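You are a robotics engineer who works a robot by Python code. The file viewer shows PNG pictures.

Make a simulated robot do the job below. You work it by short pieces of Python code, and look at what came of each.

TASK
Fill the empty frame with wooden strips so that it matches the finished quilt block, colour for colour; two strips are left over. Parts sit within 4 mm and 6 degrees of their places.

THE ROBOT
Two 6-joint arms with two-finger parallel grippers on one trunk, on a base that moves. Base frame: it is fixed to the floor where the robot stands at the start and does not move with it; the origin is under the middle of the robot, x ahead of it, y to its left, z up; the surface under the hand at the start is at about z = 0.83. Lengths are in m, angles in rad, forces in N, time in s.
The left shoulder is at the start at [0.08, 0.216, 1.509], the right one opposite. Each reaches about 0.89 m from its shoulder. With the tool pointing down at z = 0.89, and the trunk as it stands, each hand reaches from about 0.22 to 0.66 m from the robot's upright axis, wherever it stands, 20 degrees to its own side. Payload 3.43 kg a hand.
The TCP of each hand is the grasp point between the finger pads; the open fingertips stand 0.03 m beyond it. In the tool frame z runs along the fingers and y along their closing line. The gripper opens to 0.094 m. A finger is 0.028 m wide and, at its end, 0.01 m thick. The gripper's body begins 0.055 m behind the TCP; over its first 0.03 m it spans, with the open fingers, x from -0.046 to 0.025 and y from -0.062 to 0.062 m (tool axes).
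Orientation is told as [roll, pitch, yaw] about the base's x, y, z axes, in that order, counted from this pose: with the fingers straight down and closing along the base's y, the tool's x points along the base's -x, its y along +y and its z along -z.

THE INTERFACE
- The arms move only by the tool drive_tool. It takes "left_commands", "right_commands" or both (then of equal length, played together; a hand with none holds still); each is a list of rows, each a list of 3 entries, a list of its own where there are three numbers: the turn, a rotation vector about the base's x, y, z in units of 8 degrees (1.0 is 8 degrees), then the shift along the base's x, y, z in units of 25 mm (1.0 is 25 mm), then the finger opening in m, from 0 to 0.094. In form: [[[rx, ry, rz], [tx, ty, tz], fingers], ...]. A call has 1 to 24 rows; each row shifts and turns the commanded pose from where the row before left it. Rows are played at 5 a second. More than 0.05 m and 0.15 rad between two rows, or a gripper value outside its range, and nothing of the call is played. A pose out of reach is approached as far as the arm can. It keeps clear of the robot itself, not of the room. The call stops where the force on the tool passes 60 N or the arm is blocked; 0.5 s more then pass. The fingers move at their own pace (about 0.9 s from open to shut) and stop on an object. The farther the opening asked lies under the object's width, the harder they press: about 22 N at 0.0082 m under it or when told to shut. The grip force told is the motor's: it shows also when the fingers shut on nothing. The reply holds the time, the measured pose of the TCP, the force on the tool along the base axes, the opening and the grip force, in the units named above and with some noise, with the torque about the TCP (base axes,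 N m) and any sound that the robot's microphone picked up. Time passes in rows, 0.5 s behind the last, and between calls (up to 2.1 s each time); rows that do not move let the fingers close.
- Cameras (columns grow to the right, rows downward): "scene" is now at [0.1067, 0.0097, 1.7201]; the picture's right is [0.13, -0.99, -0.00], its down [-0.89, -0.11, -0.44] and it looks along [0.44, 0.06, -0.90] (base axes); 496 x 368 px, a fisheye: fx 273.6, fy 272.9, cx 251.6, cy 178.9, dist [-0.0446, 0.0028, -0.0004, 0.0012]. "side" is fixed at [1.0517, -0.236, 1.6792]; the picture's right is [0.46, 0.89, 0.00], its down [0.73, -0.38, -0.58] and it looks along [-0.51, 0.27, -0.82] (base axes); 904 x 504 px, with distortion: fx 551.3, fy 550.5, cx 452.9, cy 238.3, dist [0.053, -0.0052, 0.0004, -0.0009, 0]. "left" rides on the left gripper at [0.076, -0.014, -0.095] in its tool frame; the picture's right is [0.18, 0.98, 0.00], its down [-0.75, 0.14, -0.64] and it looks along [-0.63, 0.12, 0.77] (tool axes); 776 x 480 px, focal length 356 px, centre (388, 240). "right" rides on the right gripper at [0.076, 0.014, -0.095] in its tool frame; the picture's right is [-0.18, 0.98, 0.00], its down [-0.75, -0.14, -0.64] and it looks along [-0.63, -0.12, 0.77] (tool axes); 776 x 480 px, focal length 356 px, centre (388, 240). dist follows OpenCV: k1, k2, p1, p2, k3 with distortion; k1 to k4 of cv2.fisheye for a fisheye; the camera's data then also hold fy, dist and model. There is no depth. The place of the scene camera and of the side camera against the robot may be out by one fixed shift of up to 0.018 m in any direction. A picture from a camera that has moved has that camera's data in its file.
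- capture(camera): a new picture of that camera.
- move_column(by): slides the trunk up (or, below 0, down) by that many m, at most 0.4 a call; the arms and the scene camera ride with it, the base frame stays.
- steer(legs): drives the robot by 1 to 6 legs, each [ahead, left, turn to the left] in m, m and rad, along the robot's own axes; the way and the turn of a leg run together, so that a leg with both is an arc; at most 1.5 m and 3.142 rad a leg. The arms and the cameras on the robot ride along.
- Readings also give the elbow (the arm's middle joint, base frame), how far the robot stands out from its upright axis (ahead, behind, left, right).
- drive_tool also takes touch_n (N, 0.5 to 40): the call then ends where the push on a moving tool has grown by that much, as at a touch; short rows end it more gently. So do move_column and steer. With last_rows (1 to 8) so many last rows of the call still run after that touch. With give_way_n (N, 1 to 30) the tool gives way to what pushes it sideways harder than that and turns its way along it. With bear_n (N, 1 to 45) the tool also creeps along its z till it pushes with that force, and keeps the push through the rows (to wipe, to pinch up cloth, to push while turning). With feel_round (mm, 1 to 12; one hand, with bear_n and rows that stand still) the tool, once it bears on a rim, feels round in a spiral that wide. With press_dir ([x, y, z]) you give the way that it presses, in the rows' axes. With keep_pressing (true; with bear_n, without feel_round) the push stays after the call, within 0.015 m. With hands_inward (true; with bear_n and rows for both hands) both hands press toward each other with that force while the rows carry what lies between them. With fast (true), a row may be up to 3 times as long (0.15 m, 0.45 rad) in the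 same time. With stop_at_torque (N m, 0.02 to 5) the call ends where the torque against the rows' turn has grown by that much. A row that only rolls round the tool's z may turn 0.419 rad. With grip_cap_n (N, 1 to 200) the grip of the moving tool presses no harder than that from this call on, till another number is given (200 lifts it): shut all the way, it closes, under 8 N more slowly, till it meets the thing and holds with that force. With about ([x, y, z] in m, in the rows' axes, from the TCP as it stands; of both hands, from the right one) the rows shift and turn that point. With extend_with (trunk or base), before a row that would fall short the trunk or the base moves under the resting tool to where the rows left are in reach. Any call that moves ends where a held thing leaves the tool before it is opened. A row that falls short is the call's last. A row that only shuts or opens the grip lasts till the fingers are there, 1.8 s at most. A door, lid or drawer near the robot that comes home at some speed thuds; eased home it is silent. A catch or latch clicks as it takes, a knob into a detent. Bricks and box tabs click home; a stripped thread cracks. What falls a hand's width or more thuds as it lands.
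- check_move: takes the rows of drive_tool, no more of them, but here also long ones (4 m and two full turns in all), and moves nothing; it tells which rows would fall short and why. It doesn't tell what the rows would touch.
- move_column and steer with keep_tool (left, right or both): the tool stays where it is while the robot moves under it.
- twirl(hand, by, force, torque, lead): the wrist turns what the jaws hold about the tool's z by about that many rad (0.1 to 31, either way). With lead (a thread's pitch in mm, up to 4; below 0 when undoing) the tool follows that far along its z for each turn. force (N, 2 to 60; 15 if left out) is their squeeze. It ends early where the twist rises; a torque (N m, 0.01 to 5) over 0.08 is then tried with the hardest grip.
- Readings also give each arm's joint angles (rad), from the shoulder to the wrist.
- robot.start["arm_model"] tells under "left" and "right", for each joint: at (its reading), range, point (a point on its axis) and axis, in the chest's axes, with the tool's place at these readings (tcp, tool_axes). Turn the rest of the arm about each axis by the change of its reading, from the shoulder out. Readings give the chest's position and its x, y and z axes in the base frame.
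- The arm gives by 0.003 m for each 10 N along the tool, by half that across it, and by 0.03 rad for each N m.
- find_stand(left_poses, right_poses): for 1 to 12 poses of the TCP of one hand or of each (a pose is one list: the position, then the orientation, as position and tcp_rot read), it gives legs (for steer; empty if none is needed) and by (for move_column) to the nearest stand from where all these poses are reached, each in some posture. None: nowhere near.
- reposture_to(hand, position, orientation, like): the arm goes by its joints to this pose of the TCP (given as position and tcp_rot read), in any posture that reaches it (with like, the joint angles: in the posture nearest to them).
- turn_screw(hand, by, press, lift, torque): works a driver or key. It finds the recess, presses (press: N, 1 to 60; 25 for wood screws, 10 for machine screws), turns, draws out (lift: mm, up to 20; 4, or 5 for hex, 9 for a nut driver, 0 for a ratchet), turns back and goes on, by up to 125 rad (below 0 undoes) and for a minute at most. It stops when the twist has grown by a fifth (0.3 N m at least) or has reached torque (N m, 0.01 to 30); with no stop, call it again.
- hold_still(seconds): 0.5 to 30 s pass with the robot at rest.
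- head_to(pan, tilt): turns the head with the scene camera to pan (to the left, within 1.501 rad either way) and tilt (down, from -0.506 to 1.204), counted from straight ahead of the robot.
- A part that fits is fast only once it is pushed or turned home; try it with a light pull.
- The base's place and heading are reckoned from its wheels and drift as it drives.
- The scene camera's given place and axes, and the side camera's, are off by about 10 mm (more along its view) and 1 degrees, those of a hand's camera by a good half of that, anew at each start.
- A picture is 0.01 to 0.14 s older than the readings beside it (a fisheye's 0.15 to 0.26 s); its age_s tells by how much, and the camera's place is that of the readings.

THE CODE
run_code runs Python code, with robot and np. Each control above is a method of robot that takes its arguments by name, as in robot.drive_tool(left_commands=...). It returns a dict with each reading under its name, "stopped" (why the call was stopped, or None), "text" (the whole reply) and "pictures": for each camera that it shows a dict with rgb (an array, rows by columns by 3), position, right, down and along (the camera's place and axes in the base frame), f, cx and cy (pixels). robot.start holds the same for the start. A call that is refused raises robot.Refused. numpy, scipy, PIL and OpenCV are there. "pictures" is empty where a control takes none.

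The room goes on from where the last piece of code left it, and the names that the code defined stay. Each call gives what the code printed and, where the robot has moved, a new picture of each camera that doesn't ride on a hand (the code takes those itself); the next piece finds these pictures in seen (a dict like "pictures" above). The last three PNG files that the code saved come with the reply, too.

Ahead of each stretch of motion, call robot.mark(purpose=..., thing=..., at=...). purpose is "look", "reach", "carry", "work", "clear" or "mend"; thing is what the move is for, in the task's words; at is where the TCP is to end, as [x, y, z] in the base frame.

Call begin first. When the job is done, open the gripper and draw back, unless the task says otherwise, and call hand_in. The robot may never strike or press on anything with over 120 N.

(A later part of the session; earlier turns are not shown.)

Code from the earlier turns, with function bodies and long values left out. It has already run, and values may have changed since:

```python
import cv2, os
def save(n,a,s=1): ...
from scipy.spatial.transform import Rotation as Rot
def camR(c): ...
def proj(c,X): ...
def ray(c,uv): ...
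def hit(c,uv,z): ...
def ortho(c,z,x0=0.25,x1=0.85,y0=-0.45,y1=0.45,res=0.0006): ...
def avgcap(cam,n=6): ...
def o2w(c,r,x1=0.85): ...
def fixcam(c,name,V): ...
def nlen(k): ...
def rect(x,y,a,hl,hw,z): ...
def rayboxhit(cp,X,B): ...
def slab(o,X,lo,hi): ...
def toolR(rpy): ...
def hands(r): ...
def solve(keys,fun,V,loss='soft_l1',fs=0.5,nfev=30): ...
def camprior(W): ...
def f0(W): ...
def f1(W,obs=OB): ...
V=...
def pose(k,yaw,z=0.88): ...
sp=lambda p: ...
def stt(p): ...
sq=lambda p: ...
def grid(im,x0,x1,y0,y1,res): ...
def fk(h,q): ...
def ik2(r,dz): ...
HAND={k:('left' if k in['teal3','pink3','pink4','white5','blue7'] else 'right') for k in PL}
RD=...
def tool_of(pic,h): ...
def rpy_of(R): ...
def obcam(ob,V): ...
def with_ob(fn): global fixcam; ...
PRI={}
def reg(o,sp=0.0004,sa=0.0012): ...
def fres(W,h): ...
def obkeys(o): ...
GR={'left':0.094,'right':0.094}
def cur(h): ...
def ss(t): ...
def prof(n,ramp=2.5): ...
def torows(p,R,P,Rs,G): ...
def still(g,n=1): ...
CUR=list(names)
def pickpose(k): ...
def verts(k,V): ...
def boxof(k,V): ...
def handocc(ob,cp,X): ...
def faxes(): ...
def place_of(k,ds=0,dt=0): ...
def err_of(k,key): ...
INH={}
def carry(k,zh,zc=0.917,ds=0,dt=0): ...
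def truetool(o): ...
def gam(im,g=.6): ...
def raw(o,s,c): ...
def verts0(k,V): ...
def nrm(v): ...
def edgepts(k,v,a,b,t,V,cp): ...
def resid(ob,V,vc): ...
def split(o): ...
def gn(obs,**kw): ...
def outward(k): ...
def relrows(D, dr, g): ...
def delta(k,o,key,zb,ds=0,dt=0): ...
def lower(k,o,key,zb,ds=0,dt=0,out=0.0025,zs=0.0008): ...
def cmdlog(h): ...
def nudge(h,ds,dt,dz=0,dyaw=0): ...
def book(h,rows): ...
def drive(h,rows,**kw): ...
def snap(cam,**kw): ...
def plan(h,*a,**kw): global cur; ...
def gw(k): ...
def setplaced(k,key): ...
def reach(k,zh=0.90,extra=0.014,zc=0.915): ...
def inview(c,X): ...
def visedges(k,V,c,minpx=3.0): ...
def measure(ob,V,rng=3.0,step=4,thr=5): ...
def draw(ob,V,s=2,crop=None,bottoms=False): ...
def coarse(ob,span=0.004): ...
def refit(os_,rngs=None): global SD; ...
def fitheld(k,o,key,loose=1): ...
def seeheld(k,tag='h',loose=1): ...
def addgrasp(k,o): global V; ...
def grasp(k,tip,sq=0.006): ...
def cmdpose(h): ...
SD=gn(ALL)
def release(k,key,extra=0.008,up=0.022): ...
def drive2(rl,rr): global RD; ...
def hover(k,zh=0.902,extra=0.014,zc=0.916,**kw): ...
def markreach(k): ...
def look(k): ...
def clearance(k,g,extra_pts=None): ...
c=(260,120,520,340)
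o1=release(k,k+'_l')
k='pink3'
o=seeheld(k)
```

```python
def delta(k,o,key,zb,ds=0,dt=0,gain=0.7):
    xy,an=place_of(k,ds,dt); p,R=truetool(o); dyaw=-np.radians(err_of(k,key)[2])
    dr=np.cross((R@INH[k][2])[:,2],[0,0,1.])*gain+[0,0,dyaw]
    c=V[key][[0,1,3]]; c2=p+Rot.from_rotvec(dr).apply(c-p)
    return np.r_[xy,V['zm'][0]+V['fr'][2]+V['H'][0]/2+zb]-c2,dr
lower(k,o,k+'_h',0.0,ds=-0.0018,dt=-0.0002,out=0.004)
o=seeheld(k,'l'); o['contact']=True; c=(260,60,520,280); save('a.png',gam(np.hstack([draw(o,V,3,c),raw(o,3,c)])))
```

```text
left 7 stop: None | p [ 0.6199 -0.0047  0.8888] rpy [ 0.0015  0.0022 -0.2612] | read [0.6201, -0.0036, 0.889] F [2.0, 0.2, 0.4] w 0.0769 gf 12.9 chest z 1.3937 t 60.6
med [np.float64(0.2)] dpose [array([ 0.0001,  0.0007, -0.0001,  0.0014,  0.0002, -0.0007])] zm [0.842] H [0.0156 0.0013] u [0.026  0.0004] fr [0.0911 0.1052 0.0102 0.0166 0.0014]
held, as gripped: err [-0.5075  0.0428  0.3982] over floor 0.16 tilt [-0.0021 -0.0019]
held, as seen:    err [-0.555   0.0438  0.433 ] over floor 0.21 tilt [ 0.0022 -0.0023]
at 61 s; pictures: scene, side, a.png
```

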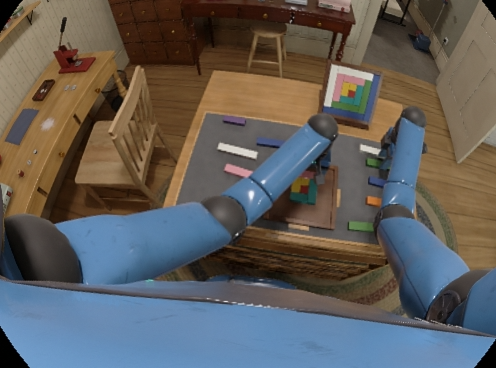

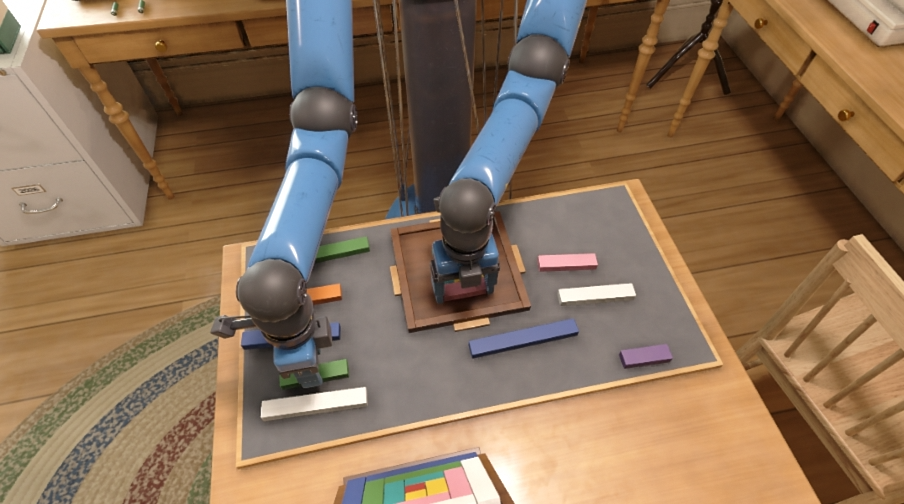

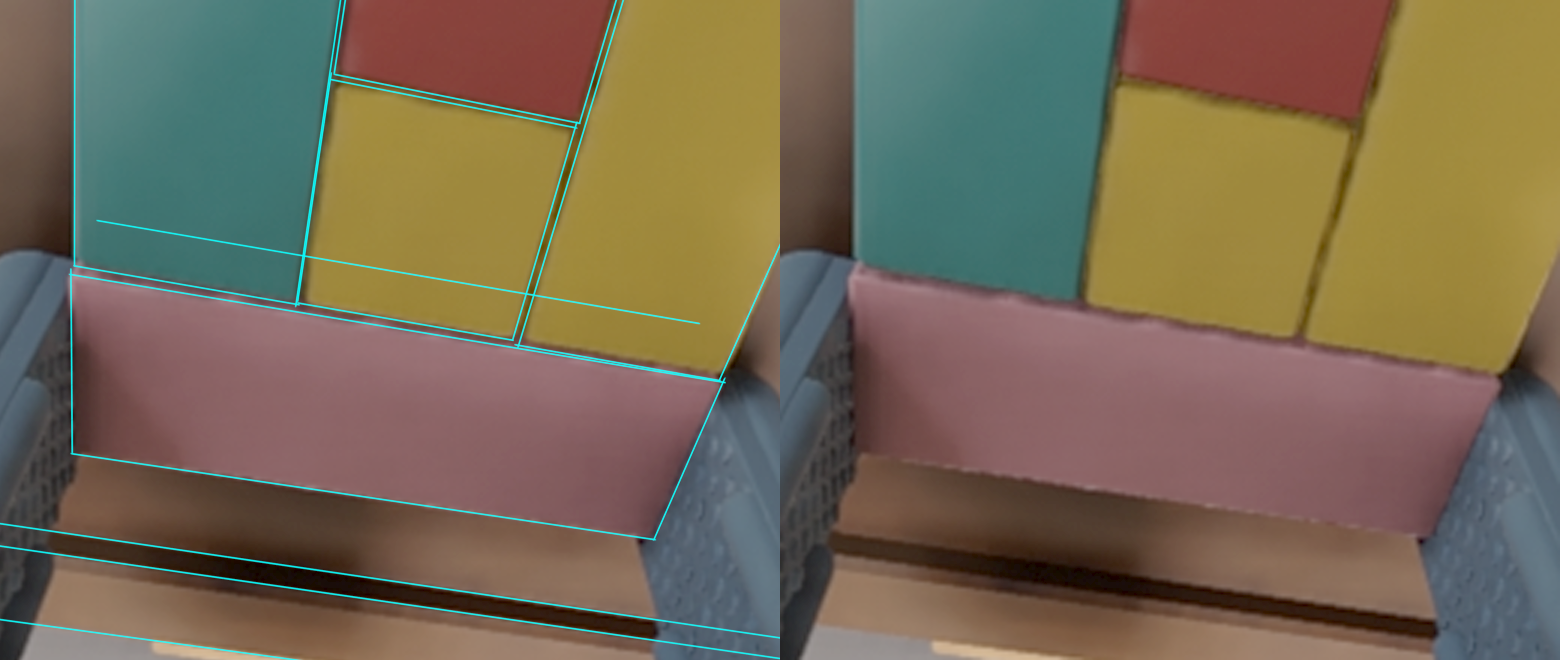

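```python
KEY={k:k+'_p' for k in ['yellow1','yellow2','teal2','teal3']}; VER=[0]
def renew(sp=.0005,sa=.008):
    VER[0]+=1
    for q,old in list(KEY.items()):
        new='%s_%d_p'%(q,VER[0]); V[new]=V[old].copy(); PRI[new]=(V[old].copy(),np.array([sp,sp,sa])); CUR[CUR.index(old)]=new; KEY[q]=new
def report():
    for q,key in KEY.items(): print('  ',q,err_of(q,key).round(2))
def release(k,key,extra=0.008,up=0.022):
    h=HAND[k]; p,R=cmdpose(h); g=gw(k)+extra
    robot.mark(purpose='clear',thing=k[:-1]+' strip',at=[float(p[0]),float(p[1]),float(p[2]+up)])
    drive(h,still(g)+relrows([[0,0,up*.2],[0,0,up*.65],[0,0,up]],[0,0,0],g)); renew(); setplaced(k,key); KEY[k]=k+'_p'
    o=snap(h); o['fresh']=list(KEY.values()); refit([o]); report(); return o
o1=release(k,k+'_l'); save('a.png',draw(o1,V,2))
k='pink4'; markreach(k); drive('left',hover(k)); o=look(k); save('b.png',draw(o,V,2)); print(V['fing'],SD['fing'],fres(V,'left'),fres(V,'right'))
```

```text
left 4 stop: None | p [ 0.6183 -0.0032  0.9112] rpy [ 0.001   0.0017 -0.2619] | read [0.6183, -0.0028, 0.9114] F [0.3, 0.2, 1.2] w 0.085 gf 0.1 chest z 1.3937 t 62.5
med [np.float64(0.15)] dpose [array([ 0.0003, -0.0001, -0.0002, -0.0001, -0.0013, -0.0018])] zm [0.842] H [0.0156 0.0014] u [0.0261 0.0004] fr [0.0911 0.1052 0.0102 0.0167 0.0014]
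   yellow1 [-0.4  -0.49 -0.02]
   yellow2 [-0.37 -0.21  0.2 ]
   teal2 [ 0.43  0.11 -0.49]
   teal3 [ 0.16  0.35 -0.08]
   pink3 [-0.89 -0.28 -0.01]
left 12 stop: None | p [0.6451 0.1935 0.9024] rpy [-0.0003  0.0017  1.1439] | read [0.6456, 0.193, 0.9024] F [0.5, 0.1, -0.9] w 0.0396 gf 0.0 chest z 1.3937 t 65.2
med [np.float64(0.19)] dpose [array([-0.0009, -0.0017,  0.0005, -0.002 , -0.0004,  0.0046])] zm [0.842] H [0.0157 0.0014] u [0.026  0.0003] fr [0.0912 0.1052 0.0103 0.0167 0.0014]
pick shift [0.0001 0.0003] -0.0008302319241320077 tool [-0.0017 -0.0008  0.9027] [-0.0015  0.0033  0.0033]
[0.0136 0.048  0.0303] [0.0002 0.0002 0.0006] [-0.4508  0.1967 -0.1002  2.3843  0.1626 -0.4575 -0.8253  0.0764] [ 0.9997  0.6025  0.9992 -0.8516  0.0239  0.3574 -0.4037 -1.1795]
at 65 s; pictures: scene, side, a.png, b.png
```

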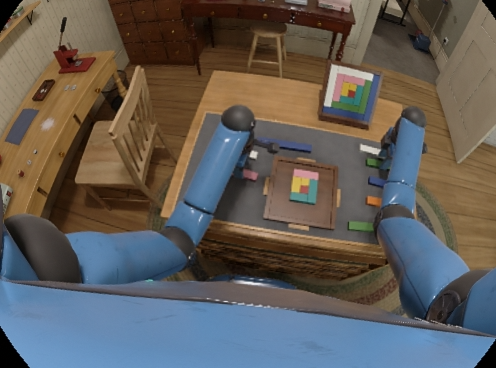

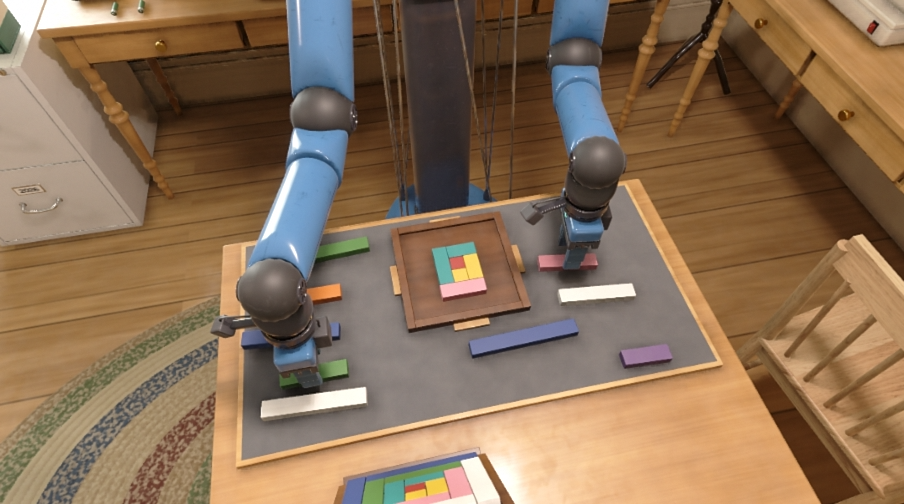

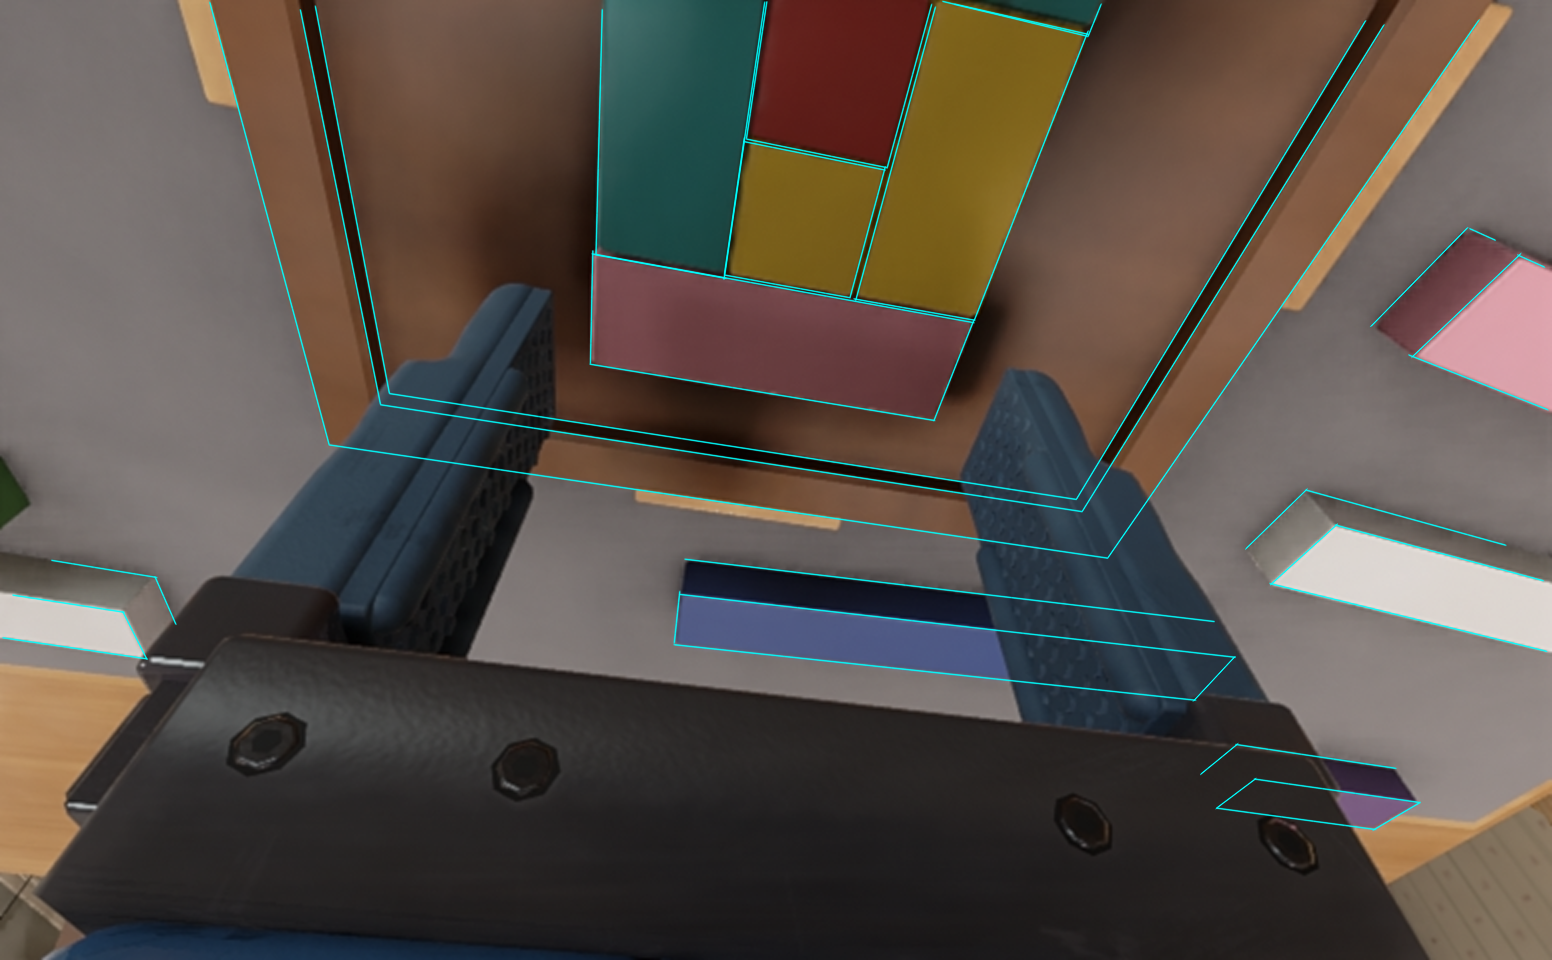

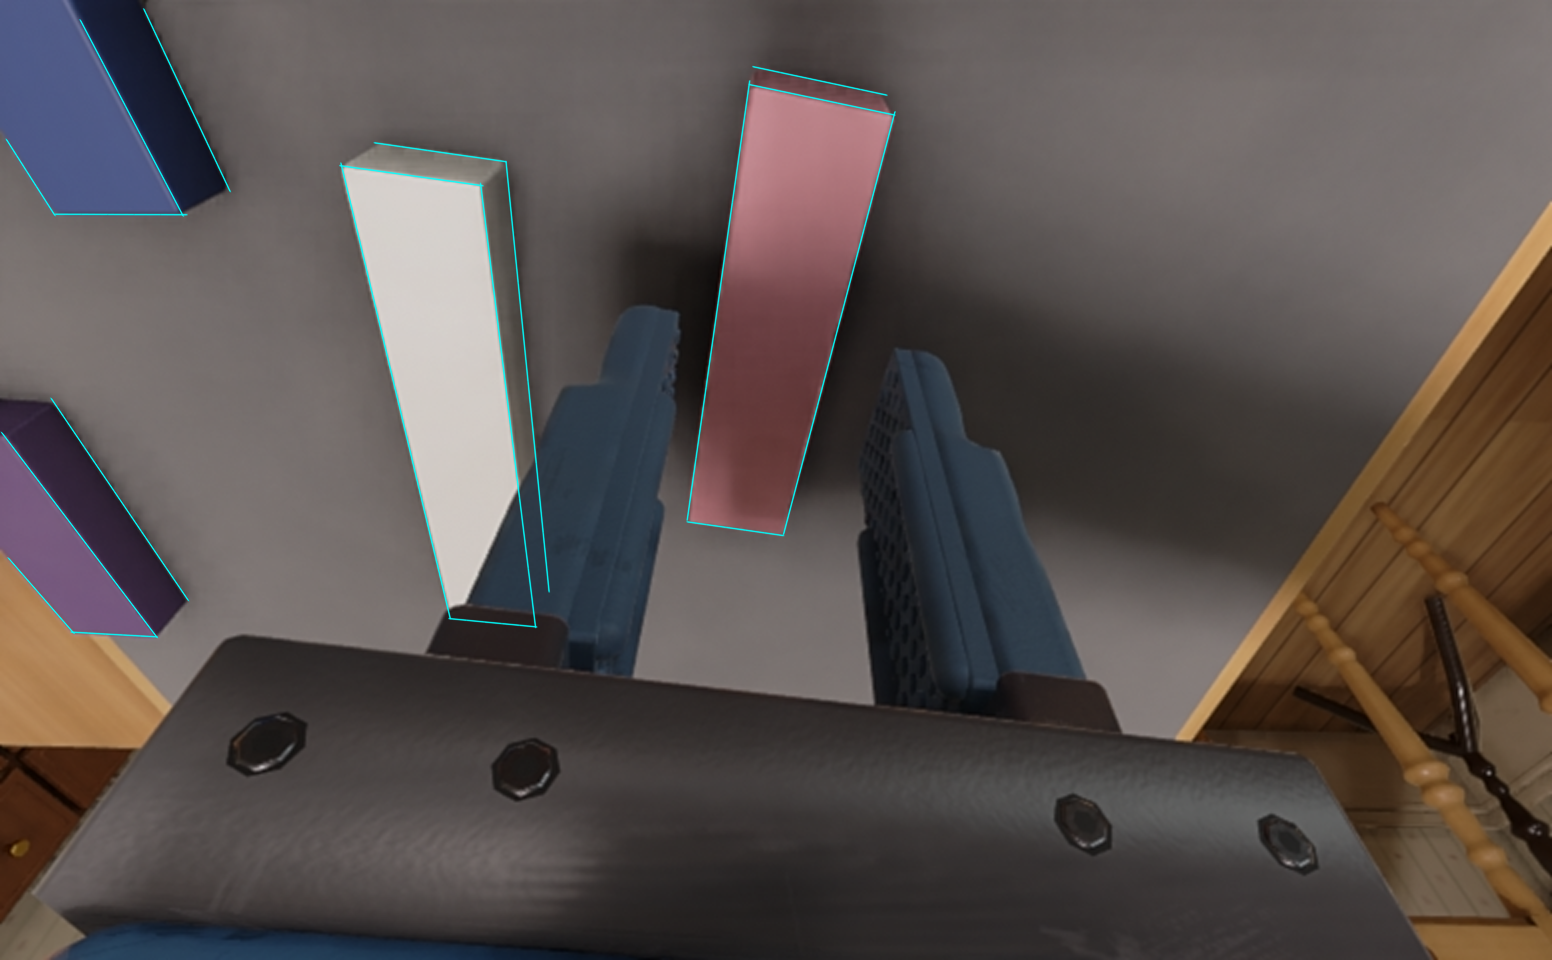

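```python
og=grasp(k,0.0103); print('grip depth',V['fing'][2]-(INH[k][0][2]-V['H'][0]/2)); c=(290,0,500,300); save('a.png',gam(np.hstack([draw(og,V,3,c),raw(og,3,c)])))
carry(k,0.915,zc=0.923,dt=0.003); o=seeheld(k); save('b.png',draw(o,V,2)); cmdlog('left')
```

```text
left 5 stop: None | p [0.6449 0.194  0.8825] rpy [0.0036 0.0016 1.1425] | read [0.6467, 0.1932, 0.8811] F [0.2, -0.5, 0.5] w 0.0248 gf 13.4 chest z 1.3937 t 67.3
med [np.float64(0.24)] dpose [array([ 0.0016,  0.0001, -0.0009, -0.0029, -0.003 ,  0.0013])] zm [0.842] H [0.0157 0.0014] u [0.026  0.0003] fr [0.0911 0.1052 0.0103 0.0167 0.0014]
in hand (array([ 0.001 , -0.0001,  0.0316]), np.float64(-0.0008871132192285192)) moved [ 0.0009  0.0002 -0.0016] tool err [ 0.0012  0.0013 -0.0011] [-0.0003  0.003  -0.0006]
grip depth 0.006589024064190933
left 14 stop: None | p [0.5933 0.0599 0.9159] rpy [ 0.0012 -0.0052 -0.2736] | read [0.5936, 0.0598, 0.9154] F [0.2, 0.3, -0.1] w 0.0248 gf 12.9 chest z 1.3937 t 70.6
med [np.float64(0.15)] dpose [array([-0.    , -0.0003, -0.0006,  0.0011, -0.0011, -0.0012])] zm [0.842] H [0.0157 0.0014] u [0.026  0.0003] fr [0.0911 0.1052 0.0103 0.0167 0.0014]
held, as gripped: err [-0.5267  2.3001 -0.3862] over floor 23.71 tilt [ 0.0029 -0.0089]
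held, as seen:    err [ 0.3953  2.1123 -0.2889] over floor 24.04 tilt [0.0033 0.0079]
o6 [785.2 246.6 999.1] [785.4 246.8 998.4] [-0.0014 -0.0015 -0.2139]
o24 [785.4 245.7 997.4] [785.6 245.5 997.6] [ 0.0029 -0.0006 -0.2125]
o26 [786.7 245.2 997.4] [786.6 245.4 997.5] [ 0.0021  0.0007 -0.2144]
o27 [784.8 246.7 997.7] [784.7 246.1 997.6] [-0.0003  0.0023 -0.2159]
o28 [783.7 245.6 997.8] [784.3 246.5 998.9] [-0.0059  0.001  -0.2134]
o29 [784.4 245.9 997.3] [783.3 245.8 997.1] [-0.0072  0.0012 -0.2144]
o30 [784.4 245.2 997.6] [785.3 244.8 997.9] [ 0.0047  0.0013 -0.2143]
o31 [785.6 245.  998.6] [786.3 245.6 998.1] [ 0.0048  0.0006 -0.2136]
o32 [785.7 245.2 996.5] [785.8 245.1 997.4] [-0.0055 -0.0084 -0.2172]
o33 [786.8 245.2 997.1] [786.6 244.4 997.1] [ 0.0028  0.003  -0.2102]
o34 [785.6 245.7 997.5] [785.1 245.9 997.5] [ 0.0015  0.0004 -0.2122]
o35 [783.8 245.1 998.2] [785.1 246.9 997.8] [-0.0011  0.003  -0.209 ]
o36 [785.1 246.4 997.2] [783.3 246.6 998.2] [-0.0003  0.0029 -0.2092]
o37 [785.2 245.6 997.5] [785.1 245.9 998. ] [ 0.0026 -0.006  -0.2149]
at 71 s; pictures: scene, side, a.png, b.png
```

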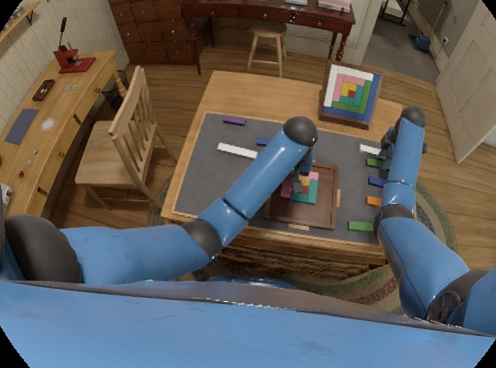

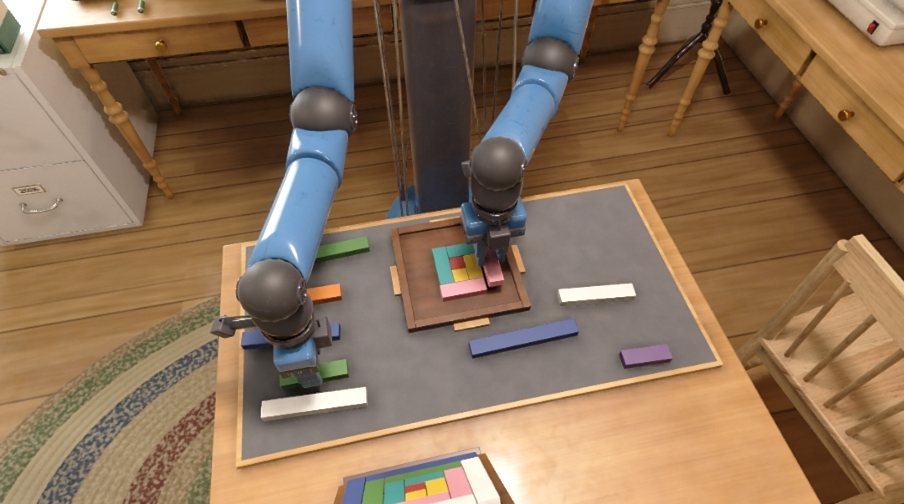

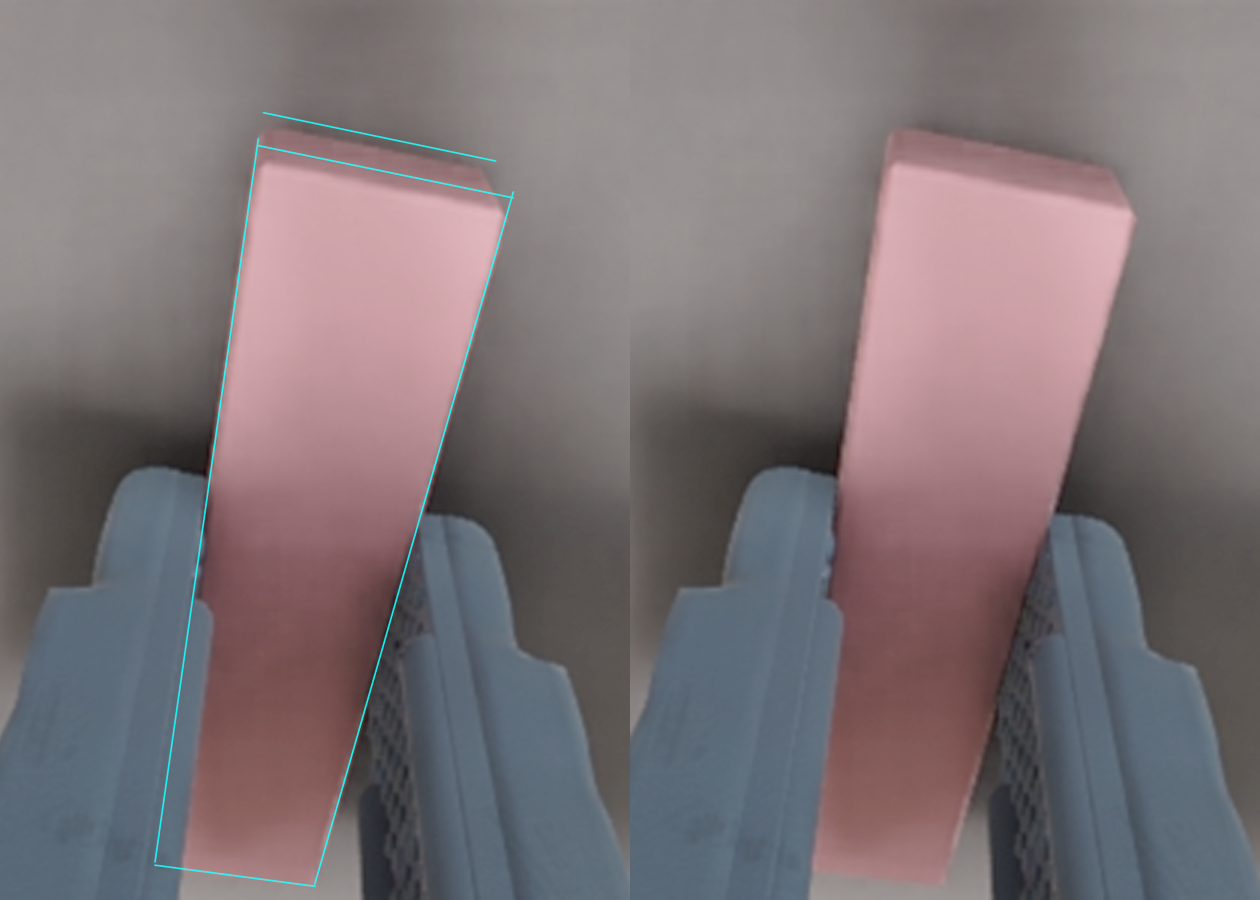

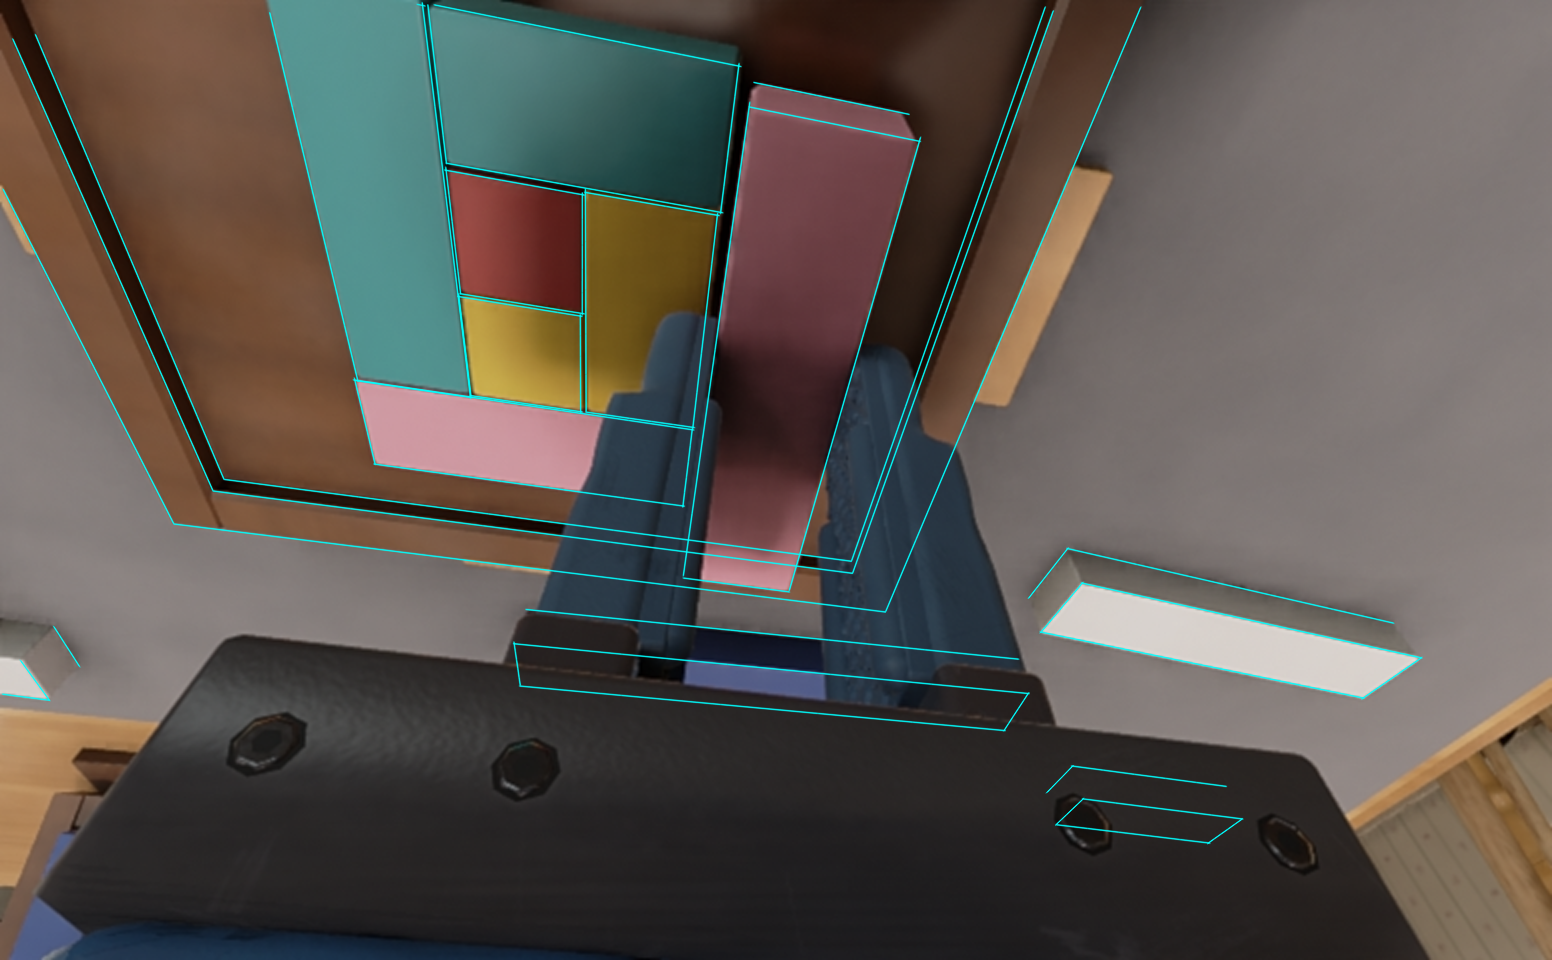

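```python
def shiftsearch(ob,keys,span=0.004,dzs=(-.001,0,.001),stp=.0004):
    c=obcam(ob,V); cp=c['position']; XS=[];DS=[]
    BX={k:boxof(k,V) for k in ob['objs'] if not k.startswith('frame')}
    for k in keys:
        v=verts(k,V)
        for a,b,wpx,(t0,t1) in visedges(k,V,c):
            L=np.linalg.norm(np.diff(proj(c,v[a]+np.array([[t0],[t1]])*(v[b]-v[a])),axis=0)); t=np.linspace(t0,t1,int(min(max(L/5,2),24))+2)[1:-1]
            X=edgepts(k,v,a,b,t,V,cp); ok=~handocc(ob,cp,X)
            for k2,B in BX.items():
                if k2!=k: ok&=~rayboxhit(cp,X+[0,0,.0008],B)
            XS.append(X[ok]); DS.append(np.tile(nrm(v[b]-v[a]),(ok.sum(),1)))
    X=np.vstack(XS);D=np.vstack(DS); uv=proj(c,X); tg=proj(c,X+1e-4*D)-uv; tg/=np.linalg.norm(tg,axis=1,keepdims=True); nr=tg[:,::-1]*[1,-1]
    im=cv2.GaussianBlur(ob['pic']['rgb'].astype(np.float32),(0,0),1.0); best=(-1,)
    f=lambda p:cv2.remap(im,p[None,:,0].astype(np.float32),p[None,:,1].astype(np.float32),cv2.INTER_LINEAR,borderMode=cv2.BORDER_REPLICATE)[0]
    for dx in np.arange(-span,span+1e-6,stp):
        for dy in np.arange(-span,span+1e-6,stp):
            for dz in dzs:
                q=proj(c,X+[dx,dy,dz]); s=np.sqrt(np.linalg.norm(f(q+nr*.8)-f(q-nr*.8),axis=1)).mean()
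                if s>best[0]: best=(s,dx,dy,dz)
    return np.array(best[1:])
def coarse(ob):
    V[ob['id']]=np.zeros(6); ks=[k for k in ob['objs'] if k not in ob.get('skip',[])]
    V[ob['id']][:3]=-shiftsearch(ob,ks)
    for k in ks:
        if len(V[k])==6 or k==ob.get('new'): V[k]=V[k].copy(); V[k][:2]+=shiftsearch(ob,[k],0.003,(0,),.0003)[:2]
key=k+'_g'; V[key]=np.r_[V[k],V['zm'][0]+V['H'][0]/2,0,0]; PRI[key]=(V[key].copy(),np.array([.002,.002,.02,.0005,.002,.002])); refit([og]); PRI.pop(key)
fitheld(k,o,k+'_h'); print('grip depth',V['fing'][2]-(INH[k][0][2]-V['H'][0]/2), INH[k][0])
save('a.png',gam(np.hstack([draw(og,V,3,c),draw(o,V,3,c)])))
```

```text
med [np.float64(0.18)] dpose [array([ 0.0012, -0.0002, -0.0003, -0.0013, -0.0021,  0.0014])] zm [0.842] H [0.0157 0.0015] u [0.026  0.0003] fr [0.0912 0.1052 0.0103 0.0167 0.0014]
med [np.float64(0.17)] dpose [array([ 0.    , -0.0003, -0.0006,  0.001 , -0.001 , -0.0011])] zm [0.842] H [0.0157 0.0015] u [0.026  0.0003] fr [0.0912 0.1052 0.0103 0.0167 0.0014]
held, as gripped: err [ 0.7199  2.3147 -0.279 ] over floor 22.97 tilt [ 0.0012 -0.0077]
held, as seen:    err [ 0.5045  2.1747 -0.3041] over floor 23.52 tilt [0.0028 0.0005]
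grip depth 0.005823777743844058 [-0.0003 -0.      0.0323]
at 71 s; pictures: a.png
```

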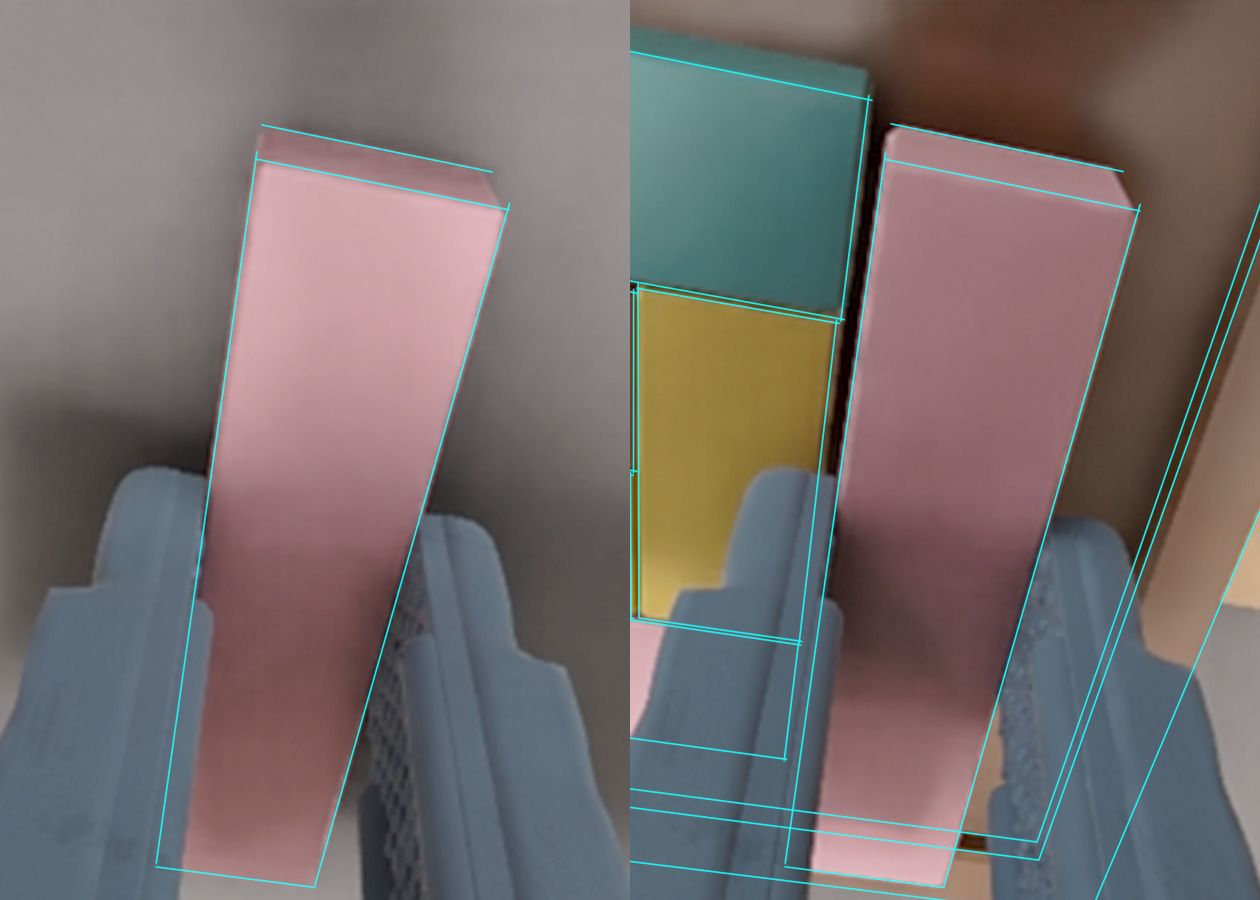

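```python
def depth(k): return V['fing'][2]-(INH[k][0][2]-V['H'][0]/2)
def tipgap(o): return (truetool(o)[0][2]-V['fing'][2]-V['zm'][0]-V['fr'][2]-V['H'][0])*1e3
def zb_for(k,o,key,gap): return V[key][3]-V['H'][0]/2-V['zm'][0]-V['fr'][2]-(tipgap(o)*1e-3-gap)
lower(k,o,k+'_h',zb_for(k,o,k+'_h',0.0003),ds=-0.0004,dt=-0.0013,out=0.0038)
o=seeheld(k,'l'); o['contact']=True; print('tip gap',tipgap(o)); c=(250,0,510,310); save('a.png',gam(np.hstack([draw(o,V,3,c),raw(o,3,c)])))
```

```text
left 7 stop: None | p [0.5915 0.0567 0.8996] rpy [-0.0013  0.0017 -0.2714] | read [0.5928, 0.0573, 0.8983] F [-0.5, -0.2, 0.1] w 0.0248 gf 13.1 chest z 1.3937 t 72.1
med [np.float64(0.19)] dpose [array([ 0.0007,  0.0003, -0.0014,  0.0014, -0.0009, -0.0019])] zm [0.842] H [0.0157 0.0015] u [0.026  0.0003] fr [0.0911 0.1052 0.0103 0.0167 0.0014]
held, as gripped: err [ 0.178  -0.6543 -0.2006] over floor 5.83 tilt [-0.0008 -0.0005]
held, as seen:    err [-0.0114 -0.7619 -0.3099] over floor 6.17 tilt [-0.0005  0.0015]
tip gap 0.09925056206911212
at 72 s; pictures: scene, side, a.png
```

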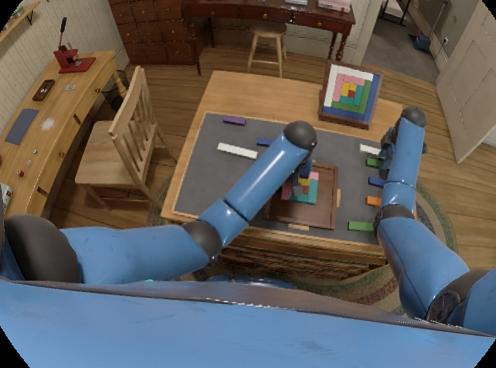

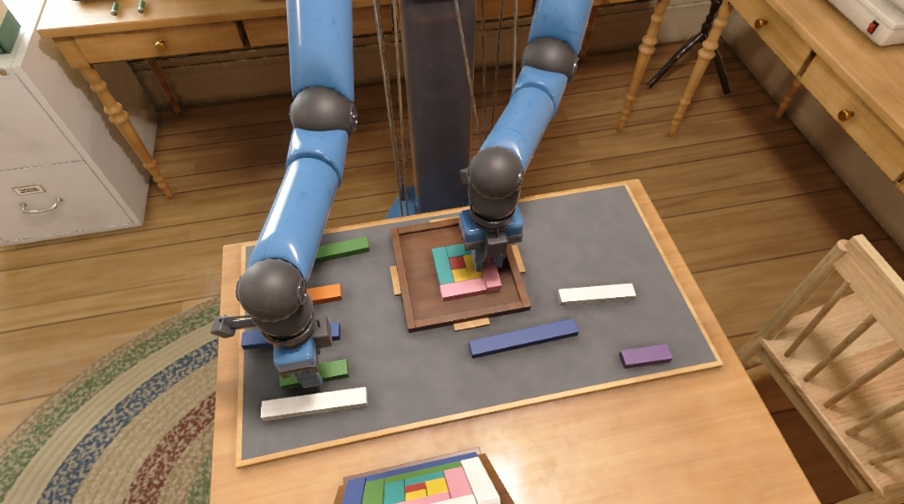

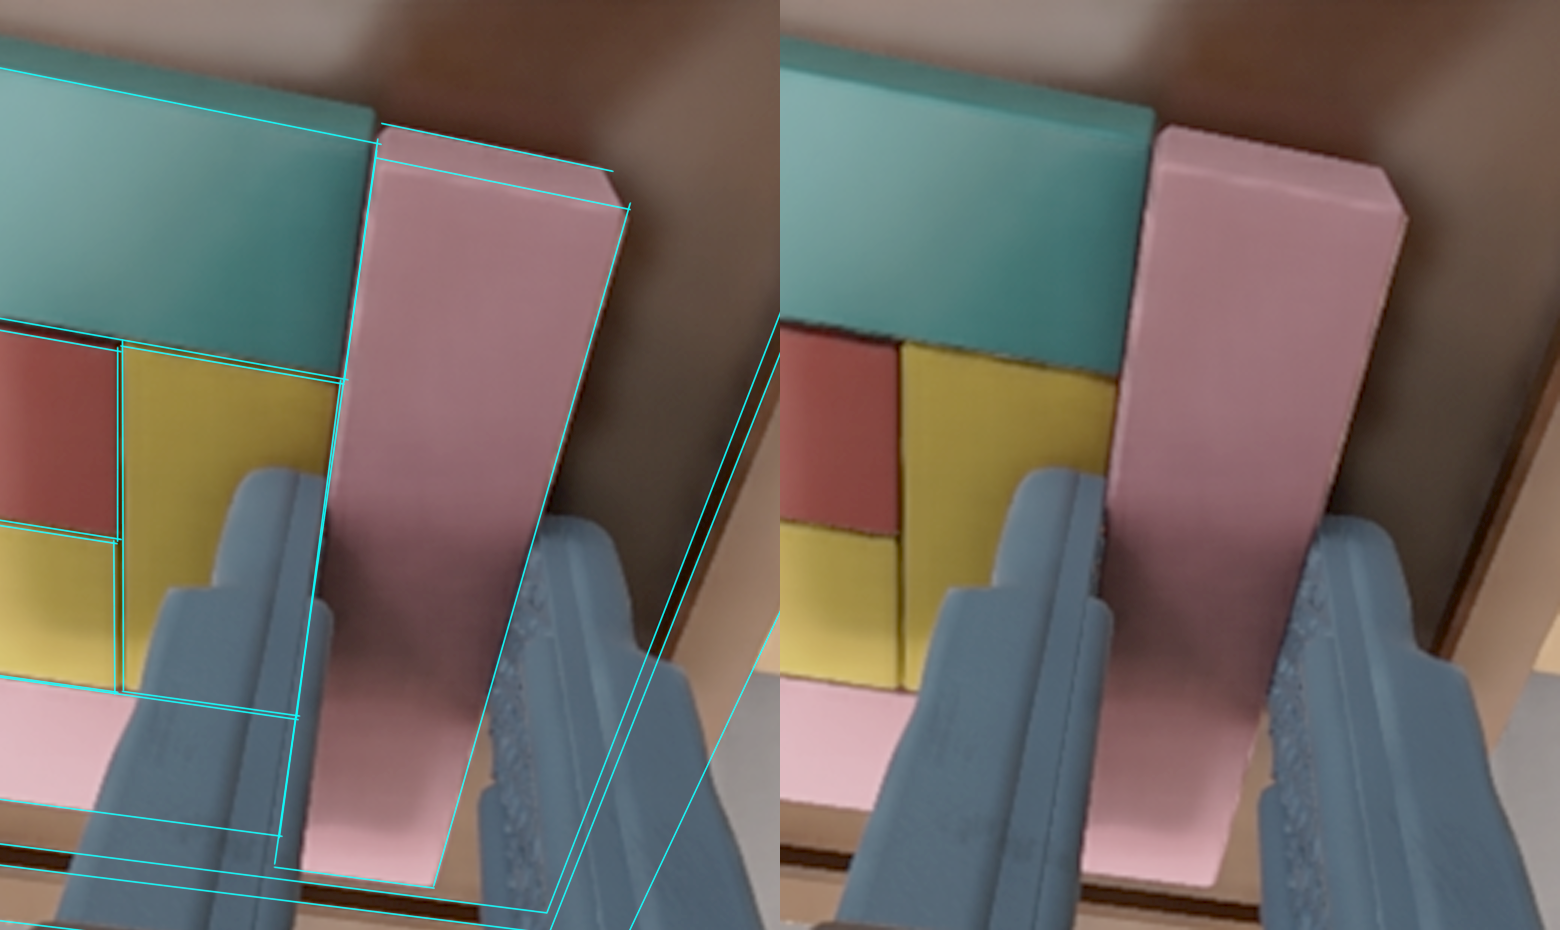

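```python
def release(k,key,extra=0.008,up=0.022):
    h=HAND[k]; p,R=cmdpose(h); g=gw(k)+extra
    robot.mark(purpose='clear',thing=k[:-1]+' strip',at=[float(p[0]),float(p[1]),float(p[2]+up)])
    r=drive(h,still(g)+relrows([[0,0,up*.2],[0,0,up*.65],[0,0,up]],[0,0,0],g)); renew(); setplaced(k,key); KEY[k]=k+'_p'
    o=snap(h); o['fresh']=list(KEY.values()); o['new']=k+'_p'; refit([o]); report(); return o
o1=release(k,k+'_l',extra=0.006,up=0.016); save('a.png',draw(o1,V,2)); save('b.png',gam(o1['pic']['rgb'],.75),2); print(RD['text'][-400:])
```

```text
left 4 stop: None | p [0.5921 0.0569 0.9154] rpy [-0.0004  0.0029 -0.2713] | read [0.5925, 0.0569, 0.9148] F [-0.8, -0.5, 0.1] w 0.0306 gf 0.0 chest z 1.3937 t 73.5
med [np.float64(0.14)] dpose [array([-0.0001,  0.0001, -0.0011, -0.    , -0.0004, -0.001 ])] zm [0.8421] H [0.0157 0.0015] u [0.026  0.0002] fr [0.0911 0.1052 0.0103 0.0167 0.0014]
   yellow1 [ 0.03 -0.46  0.24]
   yellow2 [-0.37 -0.15  0.24]
   teal2 [-0.18 -0.05 -0.08]
   teal3 [0.35 0.21 0.35]
   pink3 [-0.87 -0.44 -0.05]
   pink4 [ 0.12  0.35 -1.25]
82]
right_elbow: [0.3611, -0.1185, 1.0941]
left joints allow a turn about the tool's z of: [3.491, -2.443]
trunk travel left (down, up): [-0.725, 0.115]
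robot x, y, heading: [0.1469, 0.2164, -0.217]
stands out: [0.634, 0.381, 0.355, 0.483]
chest position: [0.1492, 0.2144, 1.3937]
chest axes: [[0.9773, -0.212, -0.0003], [0.212, 0.9773, 0.0001], [0.0002, -0.0002, 1.0]]
head pan, tilt: [0.127, 1.114]
at 74 s; pictures: scene, side, a.png, b.png
```

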